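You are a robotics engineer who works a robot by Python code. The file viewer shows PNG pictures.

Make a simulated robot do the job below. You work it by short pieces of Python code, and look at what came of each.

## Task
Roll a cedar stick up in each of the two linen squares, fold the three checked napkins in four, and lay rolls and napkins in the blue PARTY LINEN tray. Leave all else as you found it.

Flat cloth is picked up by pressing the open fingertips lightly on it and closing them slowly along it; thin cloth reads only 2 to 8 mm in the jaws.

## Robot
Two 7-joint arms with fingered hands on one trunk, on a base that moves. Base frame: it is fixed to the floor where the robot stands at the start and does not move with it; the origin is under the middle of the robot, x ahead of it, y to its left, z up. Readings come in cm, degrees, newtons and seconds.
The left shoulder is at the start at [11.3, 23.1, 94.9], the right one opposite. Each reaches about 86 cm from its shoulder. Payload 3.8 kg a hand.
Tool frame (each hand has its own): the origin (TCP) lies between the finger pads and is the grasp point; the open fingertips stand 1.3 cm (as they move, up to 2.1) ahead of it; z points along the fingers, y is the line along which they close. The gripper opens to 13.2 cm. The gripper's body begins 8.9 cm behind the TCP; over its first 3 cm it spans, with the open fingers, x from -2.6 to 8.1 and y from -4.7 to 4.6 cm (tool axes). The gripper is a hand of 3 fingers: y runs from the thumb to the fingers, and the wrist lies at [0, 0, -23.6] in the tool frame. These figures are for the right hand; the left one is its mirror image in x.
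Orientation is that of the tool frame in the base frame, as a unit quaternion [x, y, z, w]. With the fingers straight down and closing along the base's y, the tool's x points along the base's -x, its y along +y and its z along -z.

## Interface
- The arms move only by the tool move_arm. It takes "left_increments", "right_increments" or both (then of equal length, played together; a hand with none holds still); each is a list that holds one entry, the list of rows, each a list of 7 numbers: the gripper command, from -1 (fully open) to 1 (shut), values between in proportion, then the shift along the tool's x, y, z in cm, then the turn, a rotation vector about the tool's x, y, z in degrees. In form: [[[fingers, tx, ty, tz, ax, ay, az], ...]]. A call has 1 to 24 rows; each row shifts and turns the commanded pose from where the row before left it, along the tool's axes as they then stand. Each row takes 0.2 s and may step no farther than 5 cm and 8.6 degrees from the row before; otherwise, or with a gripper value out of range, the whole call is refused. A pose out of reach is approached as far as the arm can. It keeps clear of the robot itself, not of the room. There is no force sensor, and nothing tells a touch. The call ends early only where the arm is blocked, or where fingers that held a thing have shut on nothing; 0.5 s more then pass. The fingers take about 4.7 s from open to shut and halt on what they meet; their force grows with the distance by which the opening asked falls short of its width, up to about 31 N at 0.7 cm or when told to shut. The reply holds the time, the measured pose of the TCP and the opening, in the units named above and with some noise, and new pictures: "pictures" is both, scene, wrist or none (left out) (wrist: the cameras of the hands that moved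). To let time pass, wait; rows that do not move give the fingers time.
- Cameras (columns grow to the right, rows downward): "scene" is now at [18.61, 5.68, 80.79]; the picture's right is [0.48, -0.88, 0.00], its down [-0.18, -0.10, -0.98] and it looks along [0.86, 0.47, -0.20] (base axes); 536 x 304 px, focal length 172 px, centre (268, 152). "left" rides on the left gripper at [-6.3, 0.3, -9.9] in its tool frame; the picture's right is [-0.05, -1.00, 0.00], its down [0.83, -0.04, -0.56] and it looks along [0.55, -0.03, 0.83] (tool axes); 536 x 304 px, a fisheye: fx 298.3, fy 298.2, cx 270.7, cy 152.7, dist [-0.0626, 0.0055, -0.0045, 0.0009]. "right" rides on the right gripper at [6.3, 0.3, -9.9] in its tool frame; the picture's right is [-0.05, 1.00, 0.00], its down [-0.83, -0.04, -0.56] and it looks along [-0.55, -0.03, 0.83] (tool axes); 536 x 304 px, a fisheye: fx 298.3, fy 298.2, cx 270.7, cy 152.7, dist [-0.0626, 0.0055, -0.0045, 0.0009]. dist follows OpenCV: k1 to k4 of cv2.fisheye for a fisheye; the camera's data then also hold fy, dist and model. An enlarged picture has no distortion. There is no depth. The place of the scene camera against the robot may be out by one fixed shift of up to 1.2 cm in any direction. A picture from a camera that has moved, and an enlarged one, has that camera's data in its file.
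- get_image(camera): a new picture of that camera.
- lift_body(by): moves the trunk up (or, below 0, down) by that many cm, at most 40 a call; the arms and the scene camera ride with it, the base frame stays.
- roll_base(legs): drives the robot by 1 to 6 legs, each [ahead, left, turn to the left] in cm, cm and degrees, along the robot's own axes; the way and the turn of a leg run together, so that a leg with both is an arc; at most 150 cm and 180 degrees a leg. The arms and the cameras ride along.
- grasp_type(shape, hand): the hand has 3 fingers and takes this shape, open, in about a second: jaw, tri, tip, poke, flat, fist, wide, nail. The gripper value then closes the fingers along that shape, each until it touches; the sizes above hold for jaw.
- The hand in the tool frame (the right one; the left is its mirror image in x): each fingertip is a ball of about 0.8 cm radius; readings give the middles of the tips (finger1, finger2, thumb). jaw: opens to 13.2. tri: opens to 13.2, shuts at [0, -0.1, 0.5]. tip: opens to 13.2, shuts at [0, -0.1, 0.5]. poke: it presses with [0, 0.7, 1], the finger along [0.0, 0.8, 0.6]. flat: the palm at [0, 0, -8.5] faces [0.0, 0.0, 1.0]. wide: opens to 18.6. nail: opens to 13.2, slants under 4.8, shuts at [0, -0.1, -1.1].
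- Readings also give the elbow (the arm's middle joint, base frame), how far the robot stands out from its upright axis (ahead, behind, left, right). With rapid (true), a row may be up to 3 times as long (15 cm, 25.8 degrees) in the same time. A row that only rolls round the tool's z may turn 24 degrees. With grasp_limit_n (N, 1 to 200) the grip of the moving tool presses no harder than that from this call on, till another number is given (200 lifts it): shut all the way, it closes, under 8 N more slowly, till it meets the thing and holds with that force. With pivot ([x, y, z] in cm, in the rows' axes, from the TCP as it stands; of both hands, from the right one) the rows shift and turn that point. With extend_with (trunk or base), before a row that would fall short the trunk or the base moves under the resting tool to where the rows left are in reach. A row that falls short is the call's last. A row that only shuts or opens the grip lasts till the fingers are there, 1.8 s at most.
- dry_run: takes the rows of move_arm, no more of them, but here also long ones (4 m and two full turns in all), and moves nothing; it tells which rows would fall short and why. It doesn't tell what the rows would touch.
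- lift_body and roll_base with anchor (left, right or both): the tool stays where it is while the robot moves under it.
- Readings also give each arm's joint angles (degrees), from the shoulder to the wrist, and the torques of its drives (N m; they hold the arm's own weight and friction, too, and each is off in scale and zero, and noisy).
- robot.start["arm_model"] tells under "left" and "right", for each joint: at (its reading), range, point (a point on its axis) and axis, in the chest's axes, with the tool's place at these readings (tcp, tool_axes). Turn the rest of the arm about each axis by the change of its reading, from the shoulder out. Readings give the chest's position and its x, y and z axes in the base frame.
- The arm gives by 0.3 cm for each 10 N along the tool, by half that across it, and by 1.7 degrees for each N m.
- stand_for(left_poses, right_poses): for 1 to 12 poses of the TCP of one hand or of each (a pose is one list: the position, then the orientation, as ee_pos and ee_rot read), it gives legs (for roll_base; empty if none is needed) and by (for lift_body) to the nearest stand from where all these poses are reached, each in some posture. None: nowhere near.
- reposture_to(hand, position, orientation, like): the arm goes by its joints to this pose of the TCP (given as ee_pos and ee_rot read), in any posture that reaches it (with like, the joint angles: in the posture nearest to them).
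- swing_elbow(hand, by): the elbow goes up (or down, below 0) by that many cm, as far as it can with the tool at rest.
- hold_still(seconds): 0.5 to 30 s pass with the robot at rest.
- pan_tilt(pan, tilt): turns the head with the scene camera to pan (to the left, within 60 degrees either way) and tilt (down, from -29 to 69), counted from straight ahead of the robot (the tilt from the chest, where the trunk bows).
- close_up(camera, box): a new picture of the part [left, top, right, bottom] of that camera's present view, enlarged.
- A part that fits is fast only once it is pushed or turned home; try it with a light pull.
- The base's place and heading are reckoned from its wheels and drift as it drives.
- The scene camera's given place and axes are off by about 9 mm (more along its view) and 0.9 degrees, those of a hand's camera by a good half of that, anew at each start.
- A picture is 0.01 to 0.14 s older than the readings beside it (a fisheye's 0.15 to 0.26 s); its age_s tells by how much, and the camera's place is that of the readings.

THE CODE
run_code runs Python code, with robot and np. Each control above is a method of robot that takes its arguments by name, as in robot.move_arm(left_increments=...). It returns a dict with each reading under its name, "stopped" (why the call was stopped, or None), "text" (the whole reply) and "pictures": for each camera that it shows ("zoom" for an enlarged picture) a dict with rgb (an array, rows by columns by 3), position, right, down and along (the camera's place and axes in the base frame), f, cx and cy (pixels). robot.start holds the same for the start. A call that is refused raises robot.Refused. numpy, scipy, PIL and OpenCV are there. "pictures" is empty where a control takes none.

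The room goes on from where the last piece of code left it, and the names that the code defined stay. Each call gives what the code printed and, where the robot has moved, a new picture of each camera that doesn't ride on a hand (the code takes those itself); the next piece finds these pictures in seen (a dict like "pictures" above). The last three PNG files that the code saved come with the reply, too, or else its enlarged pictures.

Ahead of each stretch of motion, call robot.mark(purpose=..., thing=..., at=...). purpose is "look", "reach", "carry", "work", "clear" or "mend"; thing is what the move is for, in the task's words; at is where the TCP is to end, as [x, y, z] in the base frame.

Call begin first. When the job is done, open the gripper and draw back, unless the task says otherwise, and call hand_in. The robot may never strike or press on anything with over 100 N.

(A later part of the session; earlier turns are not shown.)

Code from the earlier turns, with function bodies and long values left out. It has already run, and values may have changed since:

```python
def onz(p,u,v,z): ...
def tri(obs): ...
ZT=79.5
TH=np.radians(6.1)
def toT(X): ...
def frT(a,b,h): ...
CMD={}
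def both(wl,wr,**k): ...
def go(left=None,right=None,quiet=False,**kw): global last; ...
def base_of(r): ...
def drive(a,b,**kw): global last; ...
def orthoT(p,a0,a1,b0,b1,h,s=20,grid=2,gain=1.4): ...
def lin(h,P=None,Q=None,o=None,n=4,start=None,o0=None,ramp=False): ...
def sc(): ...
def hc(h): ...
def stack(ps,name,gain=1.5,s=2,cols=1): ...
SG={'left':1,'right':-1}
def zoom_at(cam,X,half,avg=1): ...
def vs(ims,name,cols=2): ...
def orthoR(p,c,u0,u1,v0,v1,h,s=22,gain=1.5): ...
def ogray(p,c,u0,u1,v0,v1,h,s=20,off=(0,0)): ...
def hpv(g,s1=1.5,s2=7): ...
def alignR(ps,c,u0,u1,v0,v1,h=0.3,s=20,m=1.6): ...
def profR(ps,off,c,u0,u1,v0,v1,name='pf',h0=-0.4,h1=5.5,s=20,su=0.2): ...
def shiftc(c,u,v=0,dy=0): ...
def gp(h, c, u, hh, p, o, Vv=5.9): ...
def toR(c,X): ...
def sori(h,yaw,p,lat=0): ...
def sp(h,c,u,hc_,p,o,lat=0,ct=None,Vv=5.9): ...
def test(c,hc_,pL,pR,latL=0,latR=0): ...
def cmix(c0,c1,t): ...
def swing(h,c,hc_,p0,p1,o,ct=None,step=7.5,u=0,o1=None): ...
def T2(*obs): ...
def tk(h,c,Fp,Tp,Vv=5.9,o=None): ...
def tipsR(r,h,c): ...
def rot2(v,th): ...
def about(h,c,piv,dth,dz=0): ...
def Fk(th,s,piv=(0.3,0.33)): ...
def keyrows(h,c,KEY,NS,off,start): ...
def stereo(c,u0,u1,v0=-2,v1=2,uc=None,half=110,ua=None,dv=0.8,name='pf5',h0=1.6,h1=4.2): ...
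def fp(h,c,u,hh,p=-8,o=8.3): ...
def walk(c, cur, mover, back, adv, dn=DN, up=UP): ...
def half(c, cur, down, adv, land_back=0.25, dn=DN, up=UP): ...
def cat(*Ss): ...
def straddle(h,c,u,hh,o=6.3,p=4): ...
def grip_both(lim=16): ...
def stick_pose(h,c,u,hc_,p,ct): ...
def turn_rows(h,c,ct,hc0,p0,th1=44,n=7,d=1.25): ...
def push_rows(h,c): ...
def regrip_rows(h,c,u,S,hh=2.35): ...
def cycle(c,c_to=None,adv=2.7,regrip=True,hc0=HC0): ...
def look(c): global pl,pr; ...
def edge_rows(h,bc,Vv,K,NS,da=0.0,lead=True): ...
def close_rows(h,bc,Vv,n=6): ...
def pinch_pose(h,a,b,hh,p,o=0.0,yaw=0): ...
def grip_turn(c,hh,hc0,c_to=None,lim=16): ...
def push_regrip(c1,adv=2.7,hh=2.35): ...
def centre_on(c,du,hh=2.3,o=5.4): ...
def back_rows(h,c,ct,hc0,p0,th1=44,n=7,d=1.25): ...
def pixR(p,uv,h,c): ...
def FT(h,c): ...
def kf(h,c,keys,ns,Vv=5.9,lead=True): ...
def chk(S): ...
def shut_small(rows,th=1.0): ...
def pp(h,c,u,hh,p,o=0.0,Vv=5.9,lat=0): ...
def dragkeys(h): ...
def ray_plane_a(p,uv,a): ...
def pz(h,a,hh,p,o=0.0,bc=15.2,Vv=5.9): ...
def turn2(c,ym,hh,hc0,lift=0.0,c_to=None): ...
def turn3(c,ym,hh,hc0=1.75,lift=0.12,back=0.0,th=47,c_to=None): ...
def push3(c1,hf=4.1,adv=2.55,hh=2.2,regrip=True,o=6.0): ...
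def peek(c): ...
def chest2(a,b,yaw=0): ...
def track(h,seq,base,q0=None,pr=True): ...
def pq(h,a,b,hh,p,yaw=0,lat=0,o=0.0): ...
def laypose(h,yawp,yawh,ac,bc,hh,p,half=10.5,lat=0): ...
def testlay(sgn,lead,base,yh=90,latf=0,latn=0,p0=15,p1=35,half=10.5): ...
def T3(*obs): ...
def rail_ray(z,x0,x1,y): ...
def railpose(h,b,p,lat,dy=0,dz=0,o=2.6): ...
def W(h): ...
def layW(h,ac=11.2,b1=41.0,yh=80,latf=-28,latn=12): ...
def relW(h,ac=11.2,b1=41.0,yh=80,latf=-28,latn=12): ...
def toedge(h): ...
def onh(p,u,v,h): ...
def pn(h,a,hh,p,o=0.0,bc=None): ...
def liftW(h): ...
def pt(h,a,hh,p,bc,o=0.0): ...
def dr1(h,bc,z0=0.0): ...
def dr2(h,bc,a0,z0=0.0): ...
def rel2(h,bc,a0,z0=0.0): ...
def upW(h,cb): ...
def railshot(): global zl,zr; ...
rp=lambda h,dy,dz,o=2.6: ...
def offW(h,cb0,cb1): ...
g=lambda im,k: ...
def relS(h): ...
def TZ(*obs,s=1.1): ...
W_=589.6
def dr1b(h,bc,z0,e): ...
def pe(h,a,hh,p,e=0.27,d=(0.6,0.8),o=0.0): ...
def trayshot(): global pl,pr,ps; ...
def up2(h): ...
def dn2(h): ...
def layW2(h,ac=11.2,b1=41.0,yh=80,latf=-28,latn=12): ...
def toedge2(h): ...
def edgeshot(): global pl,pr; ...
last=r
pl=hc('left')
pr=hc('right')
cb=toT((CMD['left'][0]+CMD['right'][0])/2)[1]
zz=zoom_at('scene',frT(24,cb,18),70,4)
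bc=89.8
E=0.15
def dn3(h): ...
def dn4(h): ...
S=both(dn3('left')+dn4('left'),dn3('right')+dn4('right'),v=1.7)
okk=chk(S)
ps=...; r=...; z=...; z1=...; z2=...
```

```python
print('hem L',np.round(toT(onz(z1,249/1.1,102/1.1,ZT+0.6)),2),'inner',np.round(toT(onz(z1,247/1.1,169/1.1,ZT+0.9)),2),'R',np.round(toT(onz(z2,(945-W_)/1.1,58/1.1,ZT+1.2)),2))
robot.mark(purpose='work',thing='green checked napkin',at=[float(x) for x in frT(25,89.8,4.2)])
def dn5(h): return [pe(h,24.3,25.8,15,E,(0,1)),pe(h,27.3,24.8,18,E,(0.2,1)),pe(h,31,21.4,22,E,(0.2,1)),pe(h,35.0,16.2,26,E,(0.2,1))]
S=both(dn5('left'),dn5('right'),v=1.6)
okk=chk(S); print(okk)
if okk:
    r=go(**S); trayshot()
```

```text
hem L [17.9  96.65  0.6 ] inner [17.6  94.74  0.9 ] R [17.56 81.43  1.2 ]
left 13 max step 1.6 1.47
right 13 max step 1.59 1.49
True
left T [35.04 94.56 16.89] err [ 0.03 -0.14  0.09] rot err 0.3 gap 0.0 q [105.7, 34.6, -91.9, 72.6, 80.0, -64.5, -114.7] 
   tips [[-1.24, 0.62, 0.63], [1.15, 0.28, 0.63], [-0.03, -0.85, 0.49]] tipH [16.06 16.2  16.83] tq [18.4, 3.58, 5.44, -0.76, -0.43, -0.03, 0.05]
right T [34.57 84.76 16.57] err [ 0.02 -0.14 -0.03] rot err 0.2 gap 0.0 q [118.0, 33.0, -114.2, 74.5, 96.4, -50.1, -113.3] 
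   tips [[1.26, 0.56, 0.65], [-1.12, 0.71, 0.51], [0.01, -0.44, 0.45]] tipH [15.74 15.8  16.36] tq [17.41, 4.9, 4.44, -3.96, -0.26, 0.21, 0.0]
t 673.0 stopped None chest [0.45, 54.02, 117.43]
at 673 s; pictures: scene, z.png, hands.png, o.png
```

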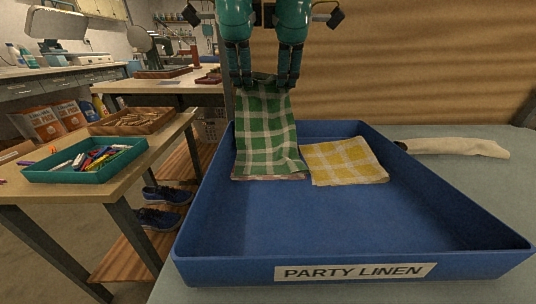

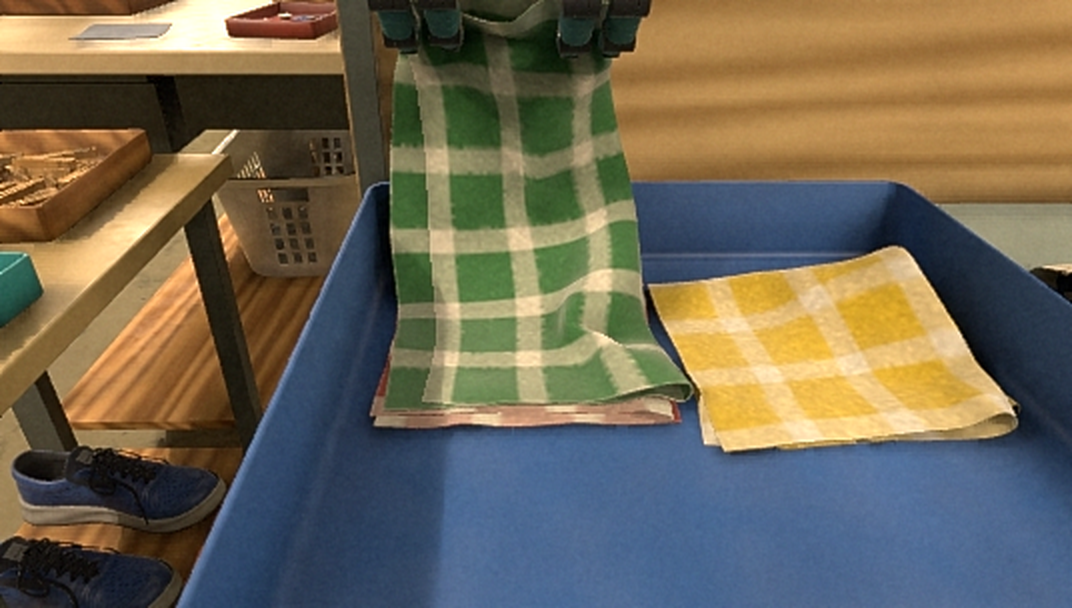

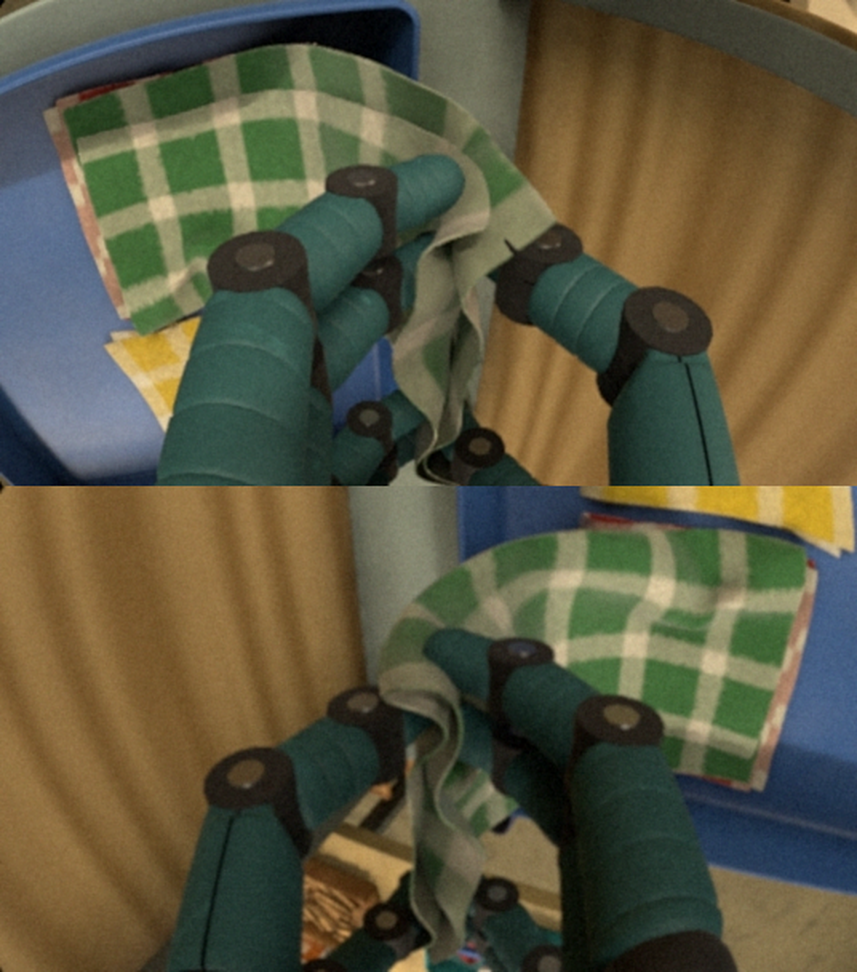

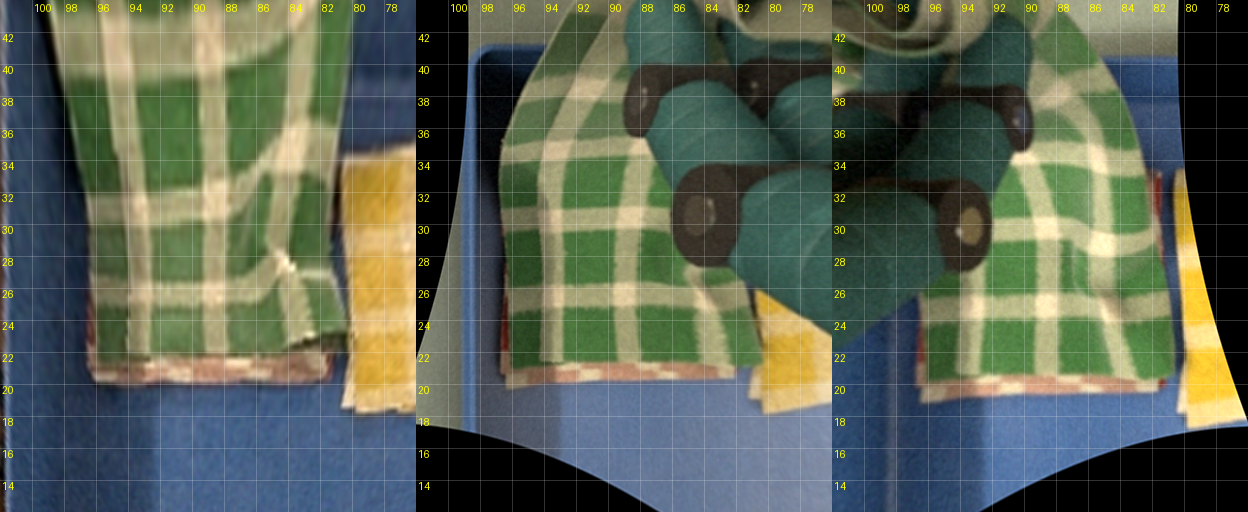

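```python
A0={'left':22.6,'right':22.1}; Z0={'left':1.1,'right':1.3}
S=both(dr2('left',bc,A0['left'],Z0['left']),dr2('right',bc,A0['right'],Z0['right']),v=1.8)
okk=chk(S); print(okk)
if okk:
    r=go(**S); trayshot()
```

```text
left 12 max step 1.62 1.38
right 12 max step 1.63 1.38
True
left T [24.74 94.58  4.51] err [ 0.05 -0.12  0.02] rot err 0.3 gap 0.0 q [95.8, 35.9, -102.6, 102.8, 41.2, -66.0, -72.2] 
   tips [[-1.24, 0.62, 0.63], [1.15, 0.28, 0.63], [-0.03, -0.85, 0.49]] tipH [3.63 3.84 4.65] tq [16.41, 2.8, 5.46, 0.46, -0.81, -0.38, 0.13]
right T [23.81 84.86  4.77] err [ 0.02 -0.04 -0.02] rot err 0.3 gap 0.0 q [113.2, 29.6, -124.3, 105.2, 45.1, -52.5, -53.3] 
   tips [[1.26, 0.56, 0.65], [-1.12, 0.71, 0.51], [0.01, -0.44, 0.45]] tipH [3.91 3.94 4.69] tq [16.1, 4.98, 3.93, -1.86, -0.3, -0.31, 0.03]
t 675.9 stopped None chest [0.47, 54.03, 117.42]
at 676 s; pictures: scene, z.png, hands.png, o.png
```

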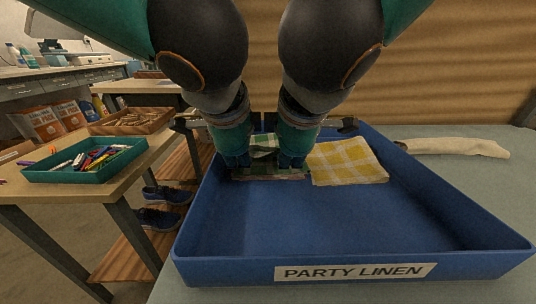

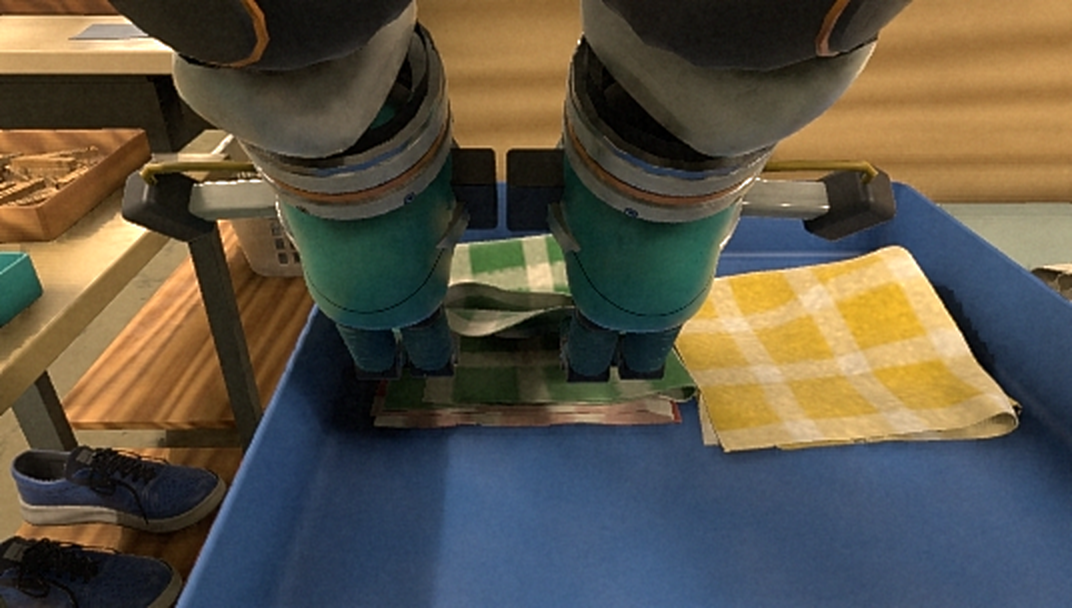

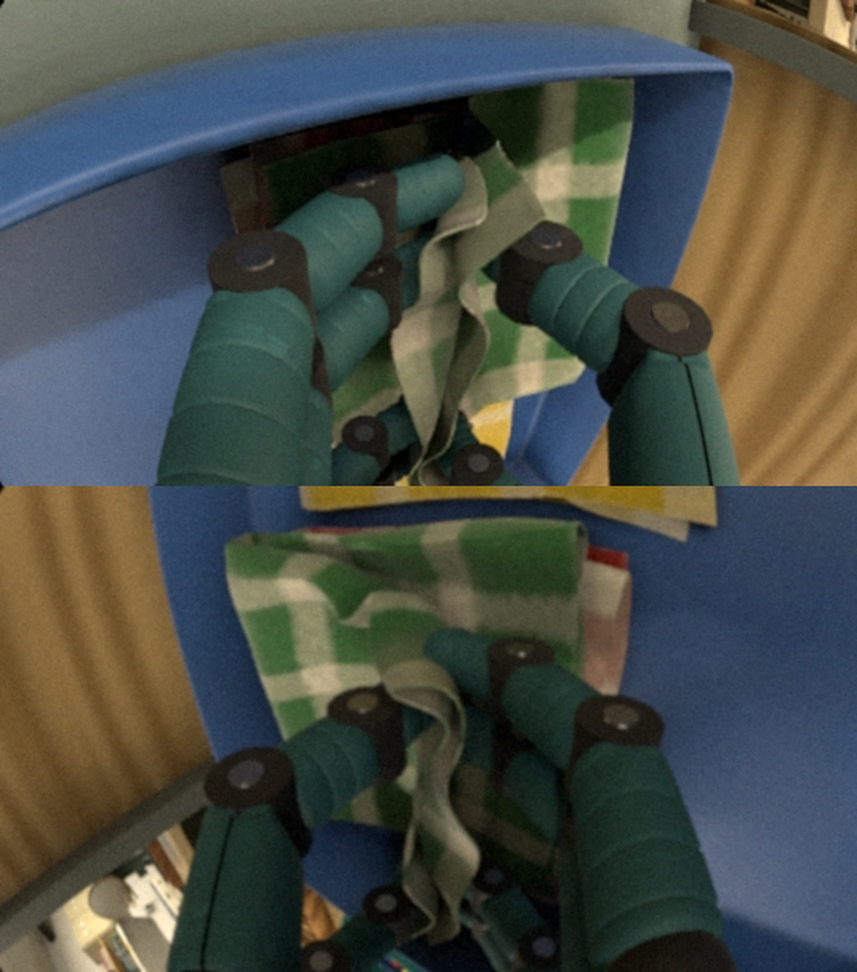

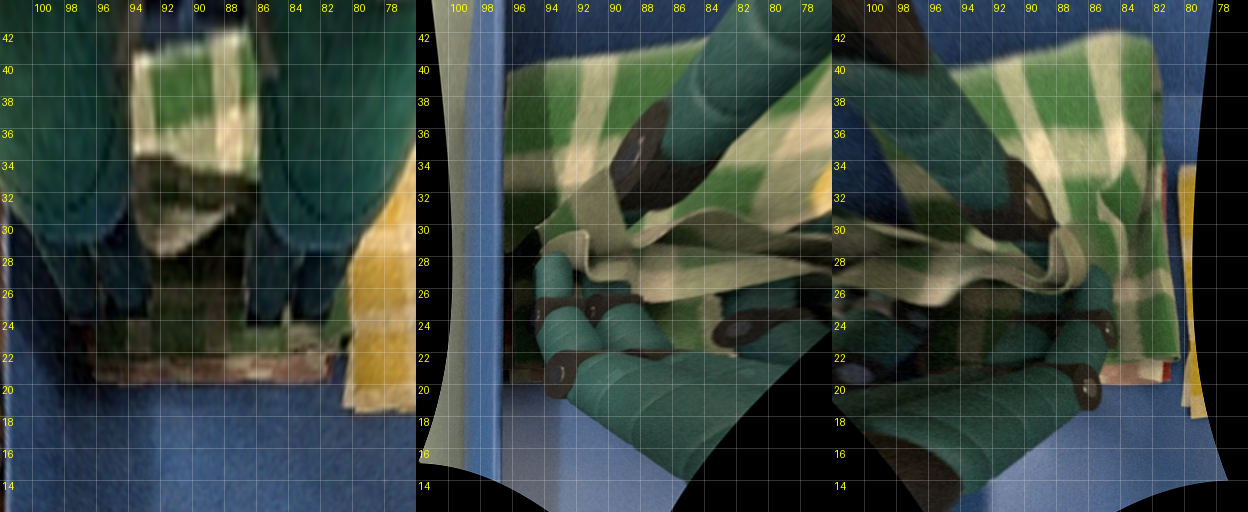

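```python
robot.mark(purpose='clear',thing='green checked napkin',at=[float(x) for x in frT(21.5,89.3,15)])
S=cat({h:lin(h,*pt(h,A0[h]+2.2,3.0+Z0[h],38,89.2)[:2],o=0,n=1) for h in SG})
go(**S,quiet=True)
S={h:rel2(h,89.2,A0[h],Z0[h]) for h in SG}
okk=chk(S); print(okk)
if okk:
    r=go(**S); trayshot()
```

```text
left 14 max step 2.68 5.25
right 14 max step 2.68 5.25
True
left T [21.66 93.97 15.6 ] err [-0.02 -0.13  0.01] rot err 0.1 gap 4.48 q [107.1, 41.7, -90.8, 96.8, 86.7, -71.8, -101.0] 
   tips [[-1.3, 2.98, 0.52], [1.2, 2.99, 0.45], [-0.01, -3.2, 0.49]] tipH [14.37 14.44 15.9 ] tq [17.63, 3.81, 6.04, -0.07, -0.43, -0.1, 0.12]
right T [20.69 84.22 15.84] err [-0.09 -0.08 -0.05] rot err 0.3 gap 4.42 q [126.6, 40.8, -117.6, 100.9, 102.2, -50.5, -102.4] 
   tips [[1.17, 3.01, 0.44], [-1.25, 2.96, 0.55], [0.07, -3.2, 0.41]] tipH [14.68 14.6  16.22] tq [15.76, 3.82, 4.77, -3.31, -0.27, 0.05, 0.11]
t 679.7 stopped None chest [0.48, 54.04, 117.34]
at 680 s; pictures: scene, z.png, hands.png, o.png
```

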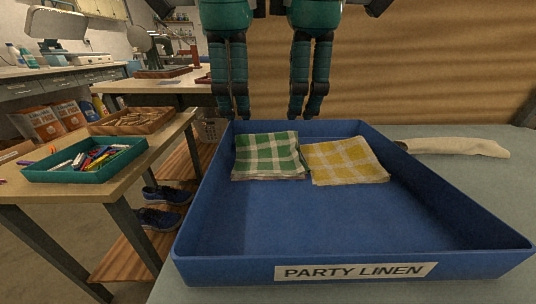

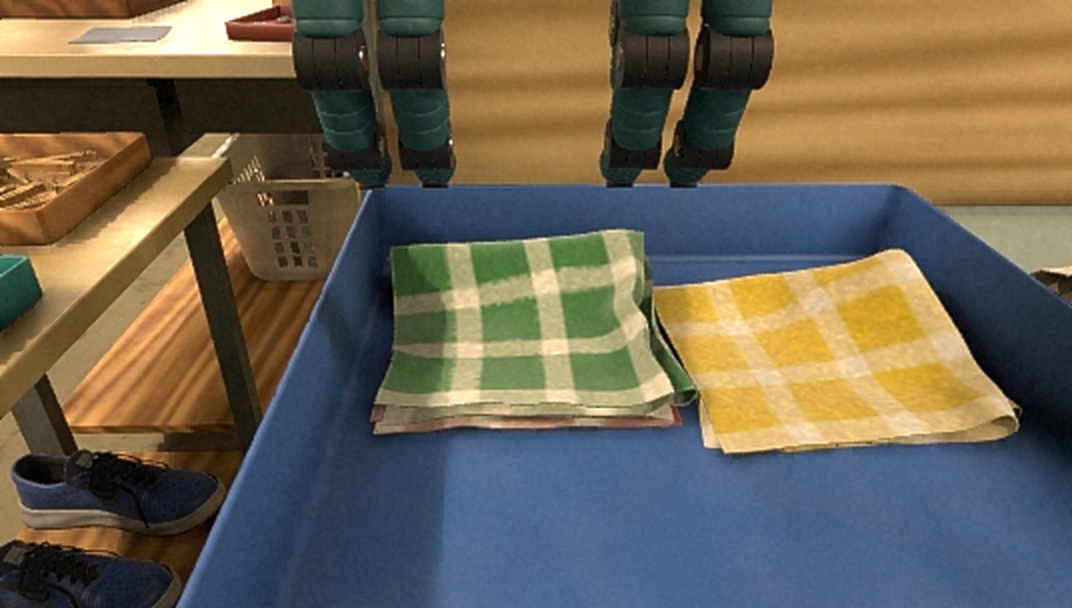

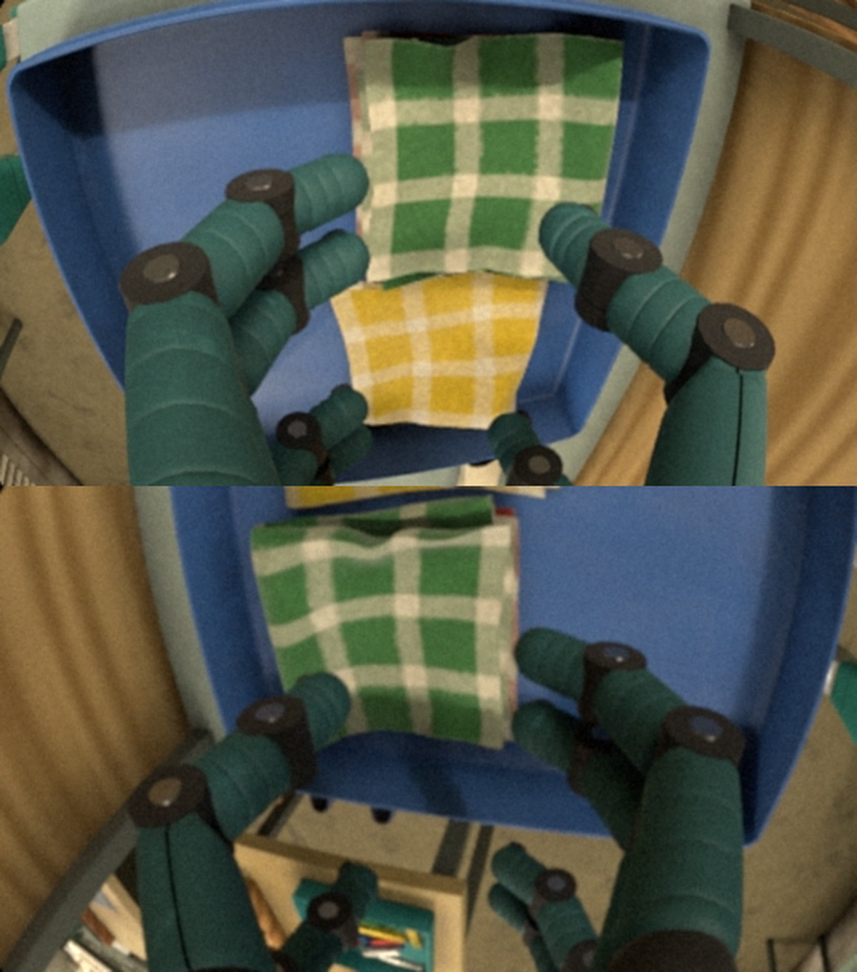

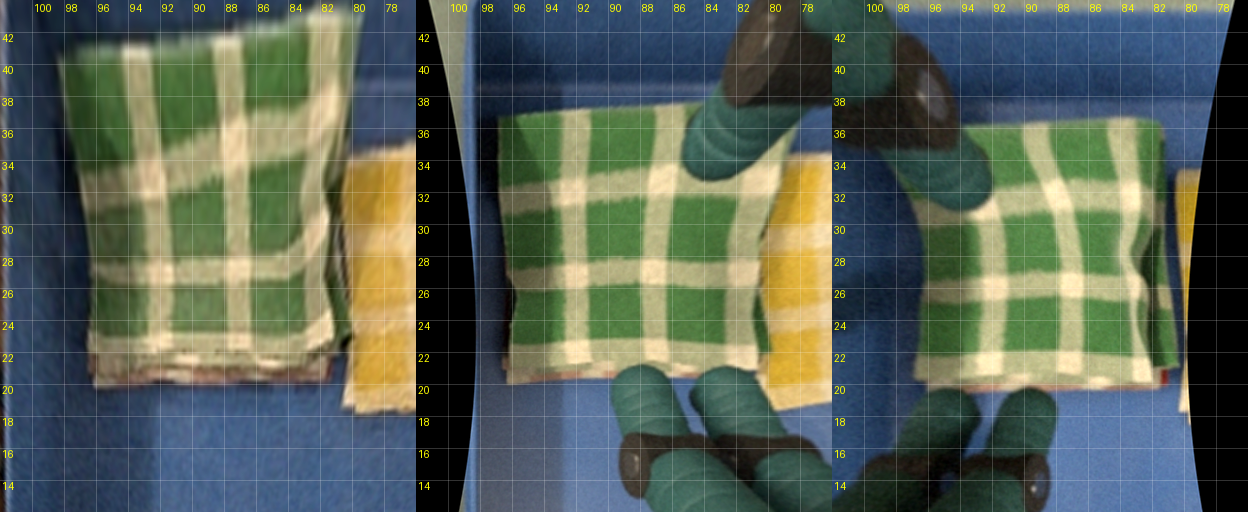

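```python
z=zoom_at('scene',frT(29,81,2),62,6); z1=zoom_at('left',frT(30,74,2),70,5); z2=zoom_at('right',frT(30,86,2),95,5); z3=zoom_at('left',frT(30,92,2),95,5)
stack([z],'z',gain=1.6,s=2.2)
stack([z1,z2['rgb']*1.3,z3],'zr',gain=1.6,s=1.1,cols=2)
print(toT(z['position']),toT(z1['position']),toT(z2['position']))
```

```text
[-5.88 89.5  22.65] [ 18.38 100.24  24.96] [17.89 77.54 26.27]
at 680 s; pictures: z.png, zr.png
```

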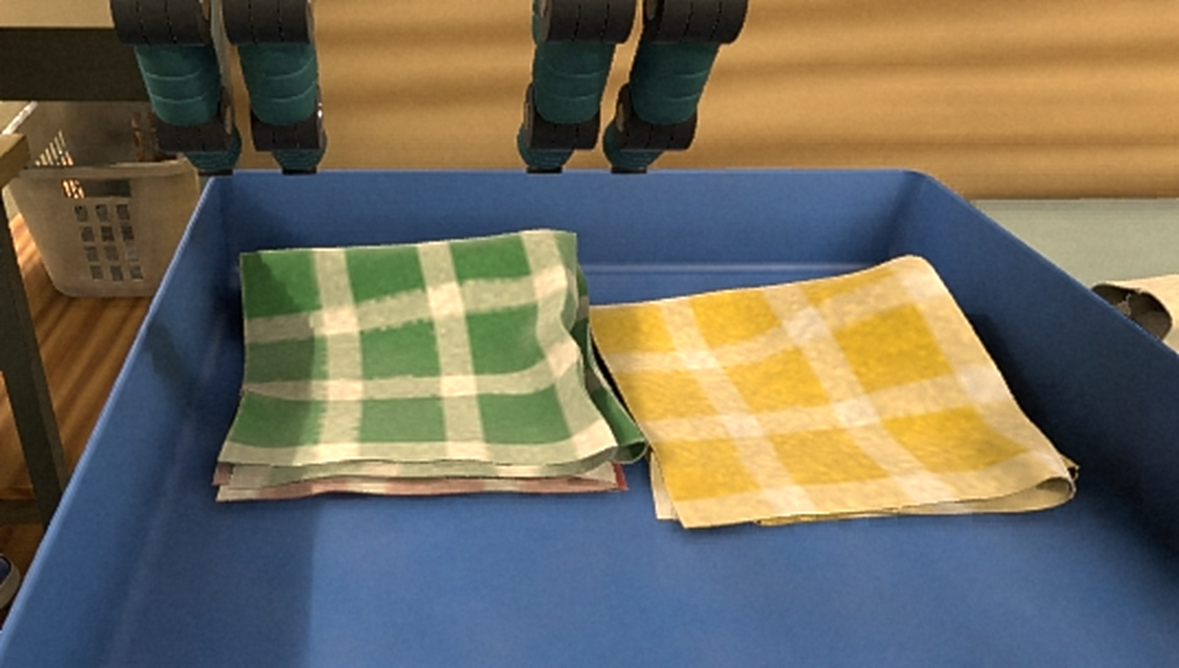

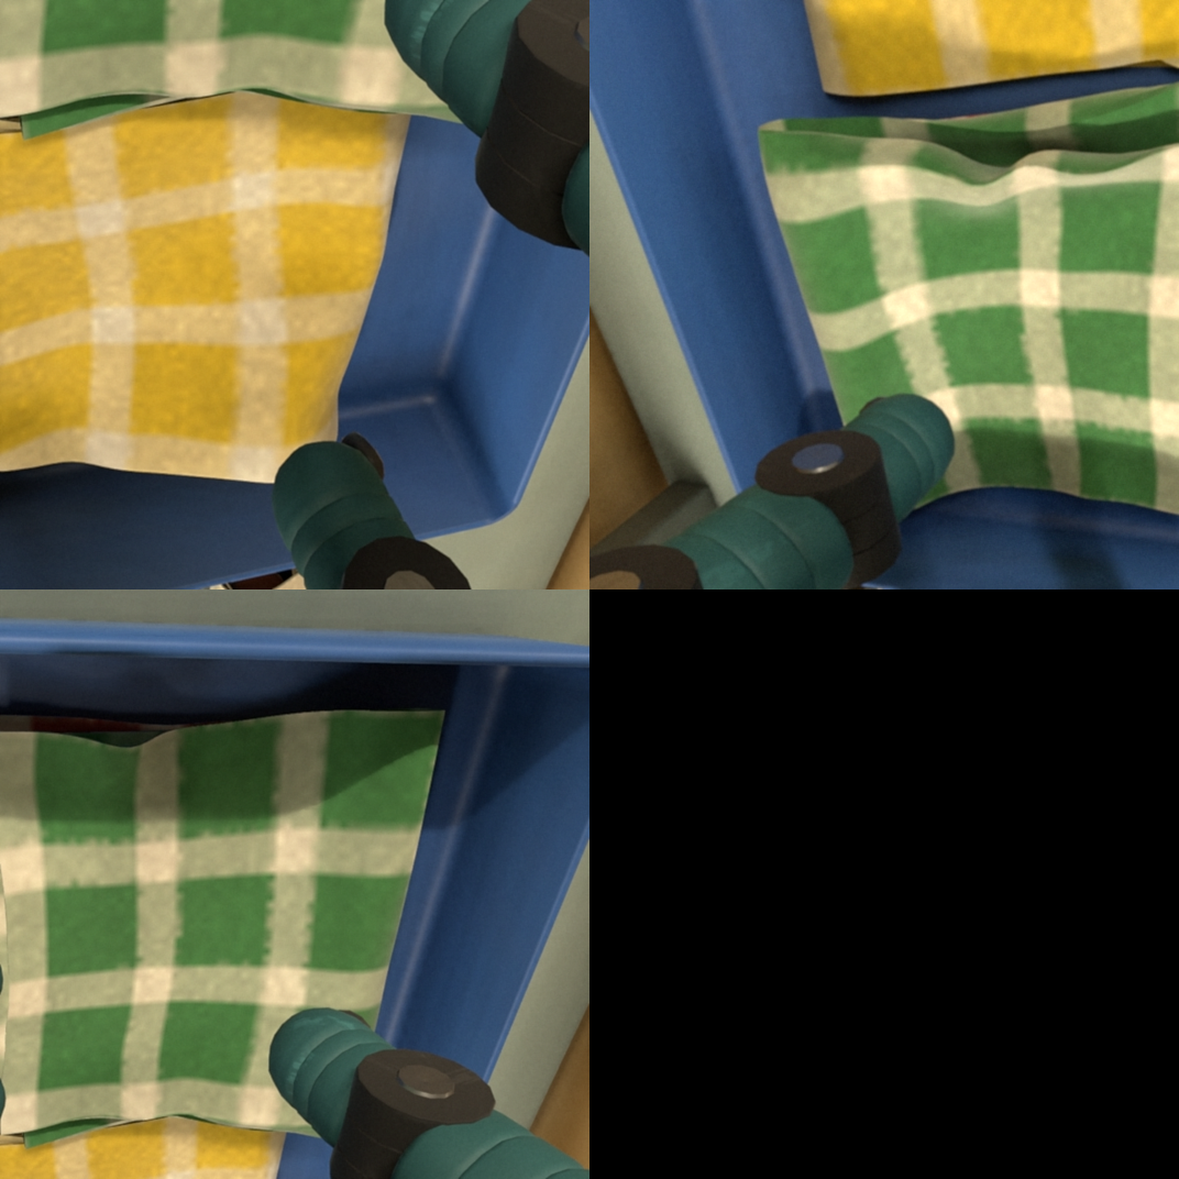

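```python
def TM(*obs):
    X,e=tri([(p,u/s,v/s) for p,u,v,s in obs]); return np.round(toT(X),2),e
print('g far-right crossing',TM((z,552,280,2.2),(z2,887-W_,187,1.1)))
print('g far-mid crossing',TM((z,447,296,2.2),(z2,908-W_,303,1.1),(z3,288,984-W_,1.1)))
print('g far-left crossing',TM((z,338,320,2.2),(z3,296,852-W_,1.1)))
print('g mid-right crossing',TM((z,565,362,2.2),(z2,1035-W_,180,1.1)))
print('g mid-mid',TM((z,458,387,2.2),(z2,1040-W_,290,1.1),(z3,151,987-W_,1.1)))
print('g corner',TM((z,576,233,2.2),(z2,762-W_,135,1.1)))
print('y far-mid crossing',TM((z,808,322,2.2),(z1,264,322,1.1)))
print('y far-left crossing',TM((z,708,350,2.2),(z1,254,188,1.1)))
print('y far-right crossing',TM((z,925,285,2.2),(z1,253,463,1.1)))
print('y mid-right crossing',TM((z,980,380,2.2),(z1,112,446,1.1)))
print('y mid-mid',TM((z,853,408,2.2),(z1,112,325,1.1)))
```

```text
g far-right crossing (array([29.81, 82.81,  4.34]), [0.12, 0.12])
g far-mid crossing (array([31.45, 87.45,  2.51]), [0.25, 0.62, 0.49])
g far-left crossing (array([31.83, 92.35,  1.35]), [0.06, 0.06])
g mid-right crossing (array([25.37, 82.84,  2.96]), [0.07, 0.07])
g mid-mid (array([26.55, 87.12,  1.02]), [0.05, 0.43, 0.42])
g corner (array([33.35, 81.22,  4.95]), [0.14, 0.14])
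y far-mid crossing (array([30.  , 71.2 ,  2.08]), [0.08, 0.08])
y far-left crossing (array([29.74, 75.73,  0.58]), [0.32, 0.32])
y far-right crossing (array([29.27, 66.87,  4.37]), [0.01, 0.01])
y mid-right crossing (array([24.78, 66.3 ,  2.36]), [0.07, 0.07])
y mid-mid (array([24.95, 71.  ,  0.93]), [0.05, 0.05])
at 680 s; pictures: none, as the robot has not moved
```

```python
robot.mark(purpose='work',thing='folds of the checked napkins',at=[float(x) for x in frT(31.5,75,3)])
PB={'left':83.4,'right':67.4}; PA={'left':32.3,'right':31.2}; PH={'left':3.3,'right':2.7}
def patW(h): return [pq(h,26.5,(PB[h]*0.75+toT(CMD[h][0])[1]*0.25),12.5,17,0,0,1.5),pq(h,PA[h]-0.5,PB[h],8.0,20,0,0,0.0),pq(h,PA[h],PB[h],PH[h]+1.5,20,0,0,0.0),pq(h,PA[h],PB[h],PH[h],20,0,0,0.0)]
S=both(patW('left'),patW('right'),v=2.2)
x,y,hd=base_of(last); B=(*toT([x,y,ZT])[:2],hd-np.degrees(TH))
for h in SG: track(h,S[h],B)
okk=chk(S); print(okk)
print(min(np.linalg.norm(a[0]-b[0]) for a,b in zip(S['left'],S['right'])))
```

```text
left maxerr 0.00 q end [  98    9  -94   47   81  -61 -116] margin [62 32 53 45 77 43 56]
right maxerr 0.00 q end [ 107   48 -125   83   91  -34 -120] margin [43 65 22 42 62 64 49]
left 15 max step 2.07 0.73
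right 15 max step 2.29 0.81
True
10.141557626642227
at 680 s; pictures: scene
```

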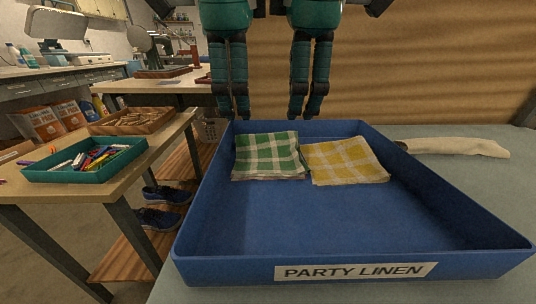

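```python
r=go(**S)
def patshot():
    global z,z1,z2
    z=zoom_at('scene',frT(29,79,2),62,4); z1=zoom_at('left',frT(31,76,2),110,4); z2=zoom_at('right',frT(31,72,2),110,4)
    stack([z],'z',gain=1.6,s=2.2); stack([z1,z2['rgb']*1.3],'zr',gain=1.7,s=1.1,cols=2)
patshot()
```

```text
left T [32.12 83.27  3.74] err [-0.01 -0.13 -0.03] rot err 0.3 gap 0.0 q [96.9, 8.2, -93.2, 45.2, 80.7, -61.7, -117.2] 
   tips [[-1.15, 0.28, 0.51], [1.18, 0.4, 0.38], [0.06, -0.24, 0.25]] tipH [3.17 3.24 3.59] tq [18.62, 3.19, 3.76, -0.33, -0.33, -0.03, 0.04]
right T [31.01 67.36  3.1 ] err [-0.02 -0.04 -0.07] rot err 0.4 gap 0.0 q [104.1, 49.5, -121.7, 82.8, 90.0, -36.0, -121.3] 
   tips [[1.22, 0.26, 0.39], [-1.17, 0.32, 0.34], [0.06, -0.36, 0.16]] tipH [2.64 2.68 3.07] tq [16.62, 4.36, 4.55, -2.75, -0.14, 0.09, 0.04]
t 683.1 stopped None chest [0.42, 54.04, 117.42]
at 683 s; pictures: scene, z.png, zr.png
```

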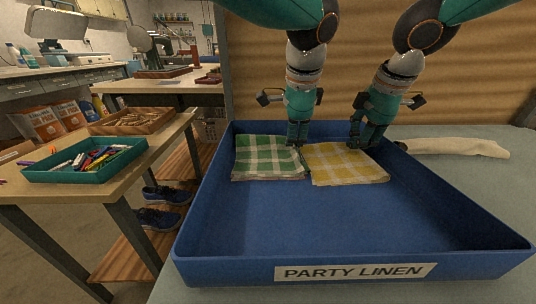

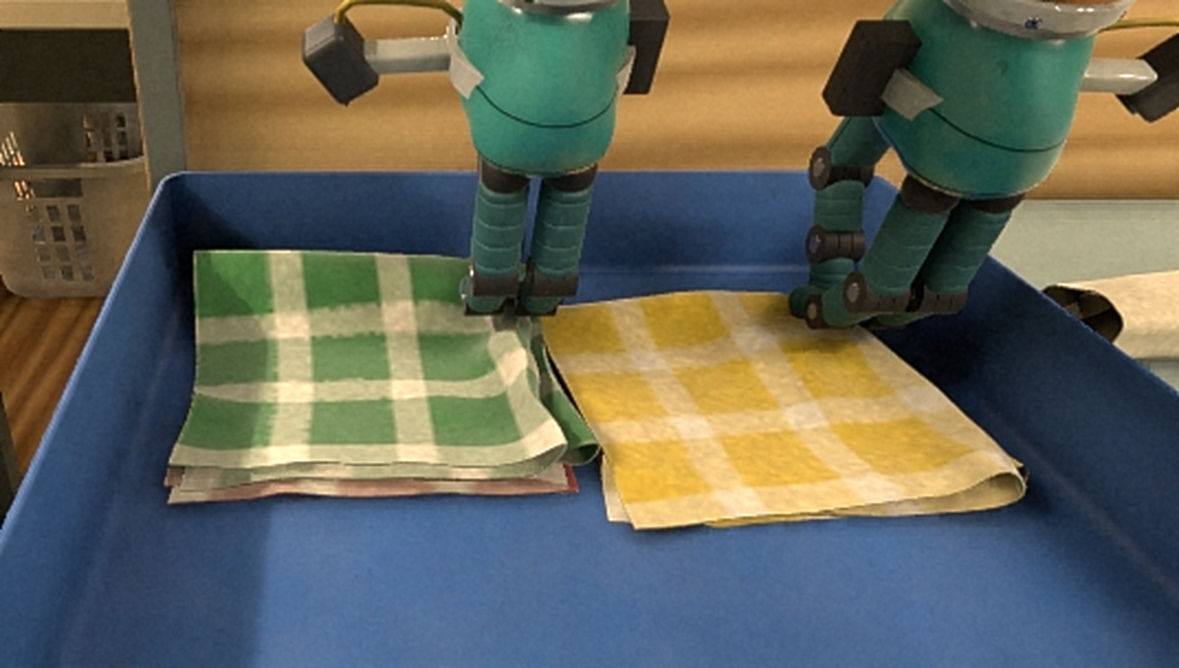

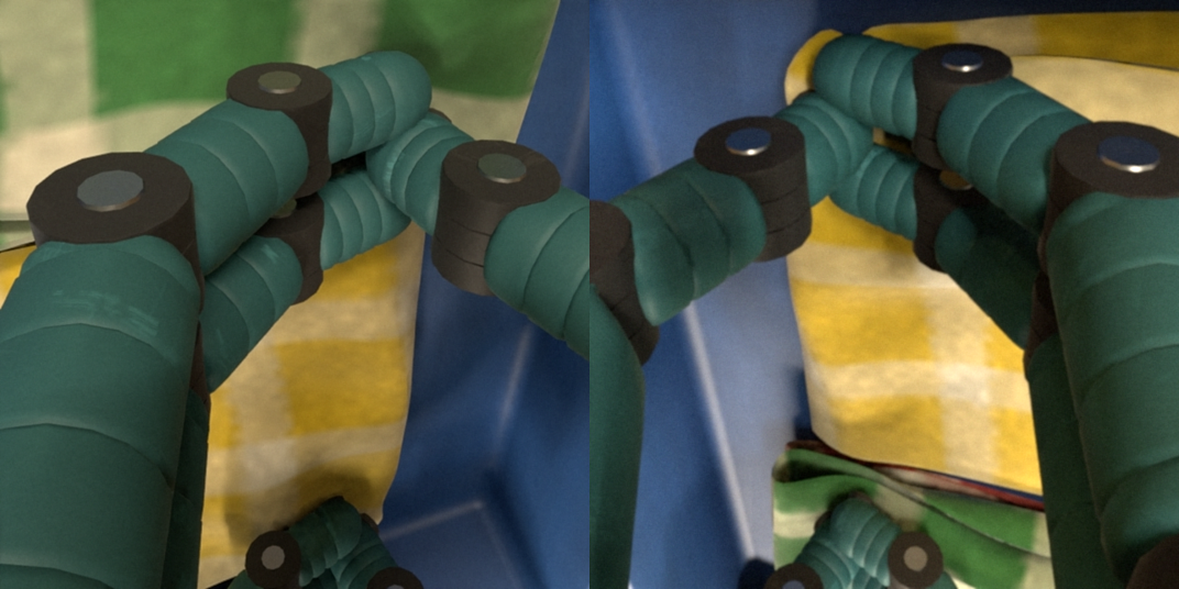

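```python
S={h:lin(h,*pq(h,PA[h],PB[h],PH[h]-0.9,20)[:2],n=3) for h in SG}
r=go(**S); patshot()
```

```text
left T [32.12 83.33  2.87] err [-0.01 -0.07  0.  ] rot err 0.3 gap 0.0 q [96.1, 7.5, -93.3, 44.1, 80.3, -61.1, -117.5] 
   tips [[-1.15, 0.28, 0.51], [1.18, 0.4, 0.38], [0.06, -0.24, 0.25]] tipH [2.3  2.37 2.72] tq [18.77, 2.92, 3.73, -0.2, -0.47, 0.0, 0.1]
right T [31.02 67.34  2.24] err [-0.01 -0.06 -0.03] rot err 0.4 gap 0.0 q [103.1, 49.0, -121.7, 82.2, 89.2, -35.4, -120.8] 
   tips [[1.22, 0.26, 0.39], [-1.24, 0.09, 0.33], [0.06, -0.36, 0.16]] tipH [1.78 1.91 2.21] tq [15.84, 3.94, 4.09, -2.71, -0.14, 0.07, 0.09]
t 684.3 stopped None chest [0.44, 54.05, 117.41]
at 684 s; pictures: scene, z.png, zr.png
```

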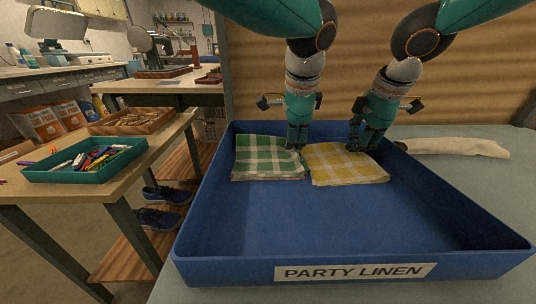

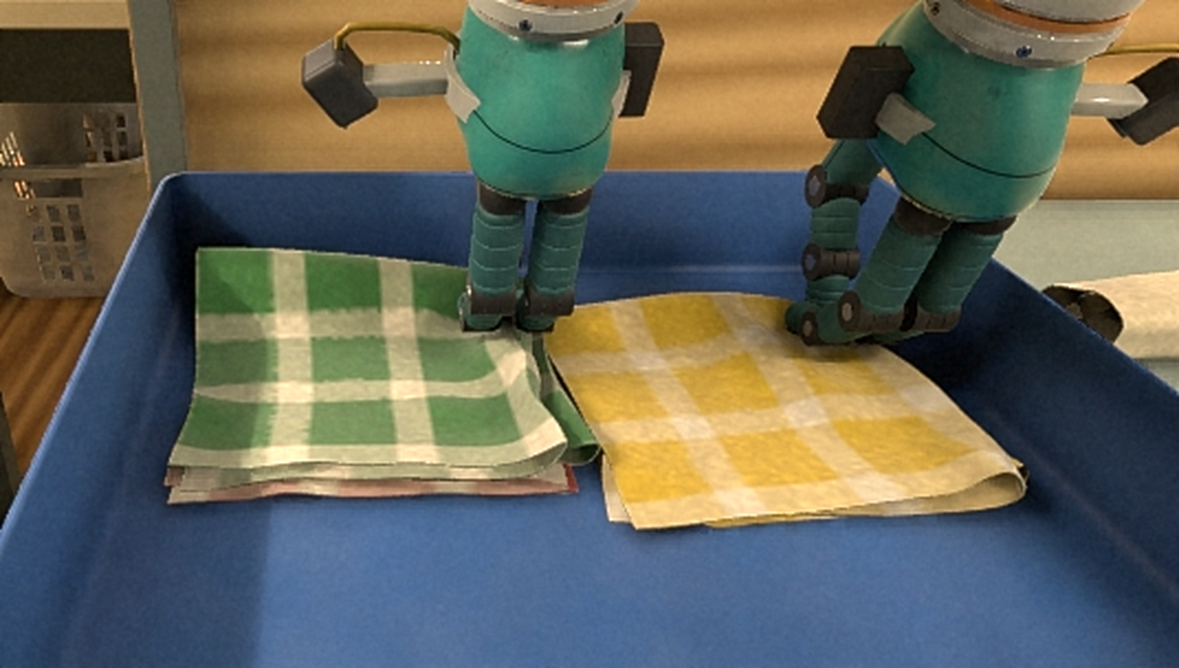

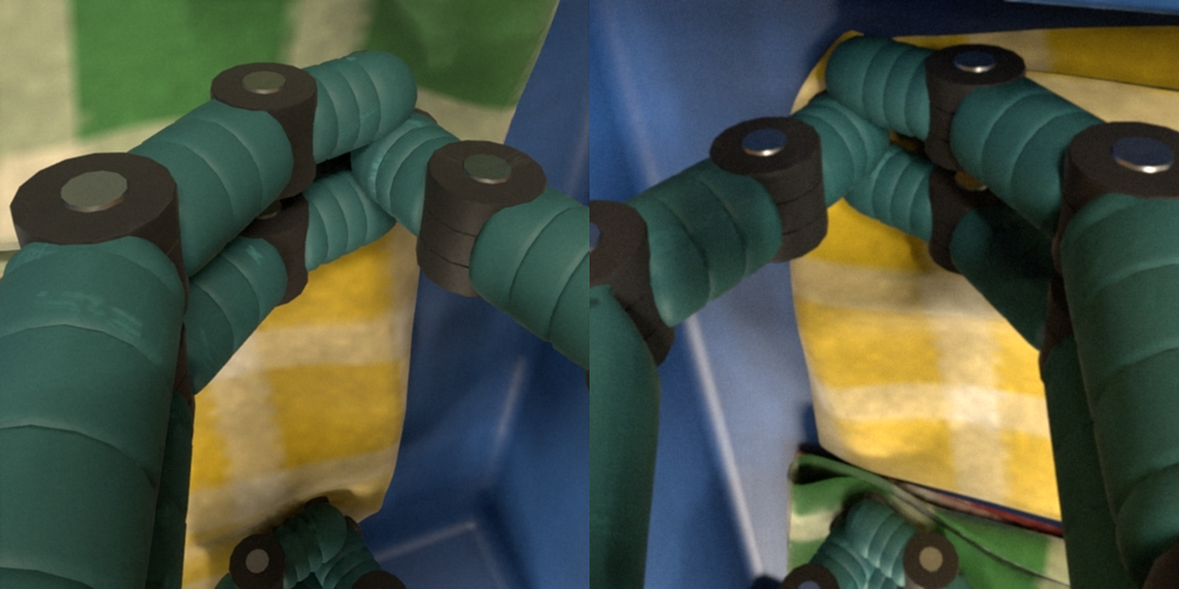

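```python
D={'left':1.45,'right':1.25}
S={h:lin(h,*pq(h,PA[h],PB[h],PH[h]-D[h],20)[:2],n=2) for h in SG}
r=go(**S)
robot.mark(purpose='clear',thing='folds of the checked napkins',at=[float(x) for x in frT(29,75,10)])
S=both(*[[pq(h,PA[h],PB[h],5.5,20),pq(h,PA[h]-2.0,PB[h],10,19)] for h in ('left','right')],v=2)
r=go(**S); patshot()
```

```text
left T [32.09 83.28  2.33] err [-0.03 -0.12  0.01] rot err 0.3 gap 0.0 q [95.5, 6.9, -93.3, 43.0, 80.1, -60.7, -117.9] 
   tips [[-1.2, 0.22, 0.33], [1.18, 0.4, 0.38], [0.04, -0.18, 0.22]] tipH [1.95 1.83 2.18] tq [17.85, 3.5, 3.3, 0.08, -0.41, 0.02, 0.14]
right T [31.01 67.33  1.97] err [-0.02 -0.07  0.05] rot err 0.3 gap 0.0 q [102.8, 48.8, -121.7, 81.9, 89.0, -35.2, -120.7] 
   tips [[1.22, 0.26, 0.39], [-1.24, 0.09, 0.33], [0.06, -0.36, 0.16]] tipH [1.51 1.64 1.94] tq [15.27, 4.06, 3.64, -2.31, 0.01, -0.07, 0.04]
t 685.1 stopped None chest [0.4, 54.05, 117.41]
left T [30.17 83.31 10.46] err [ 0.03 -0.09 -0.01] rot err 0.4 gap 0.0 q [103.4, 15.3, -91.8, 58.6, 83.3, -67.2, -111.3] 
   tips [[-1.2, 0.32, 0.44], [1.24, 0.53, 0.54], [-0.02, -0.42, 0.33]] tipH [ 9.94  9.77 10.29] tq [19.01, 3.64, 5.08, -0.41, -0.29, -0.1, 0.02]
right T [28.98 67.31 10.36] err [-0.06 -0.09 -0.11] rot err 0.4 gap 0.0 q [112.2, 56.6, -120.5, 92.1, 93.2, -42.6, -122.5] 
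   tips [[1.25, 0.31, 0.37], [-1.16, 0.32, 0.49], [0.02, -0.55, 0.22]] tipH [ 9.9   9.8  10.33] tq [16.49, 3.69, 5.03, -2.89, -0.15, 0.14, 0.0]
t 687.0 stopped None chest [0.38, 54.04, 117.47]
at 687 s; pictures: scene, z.png, zr.png
```

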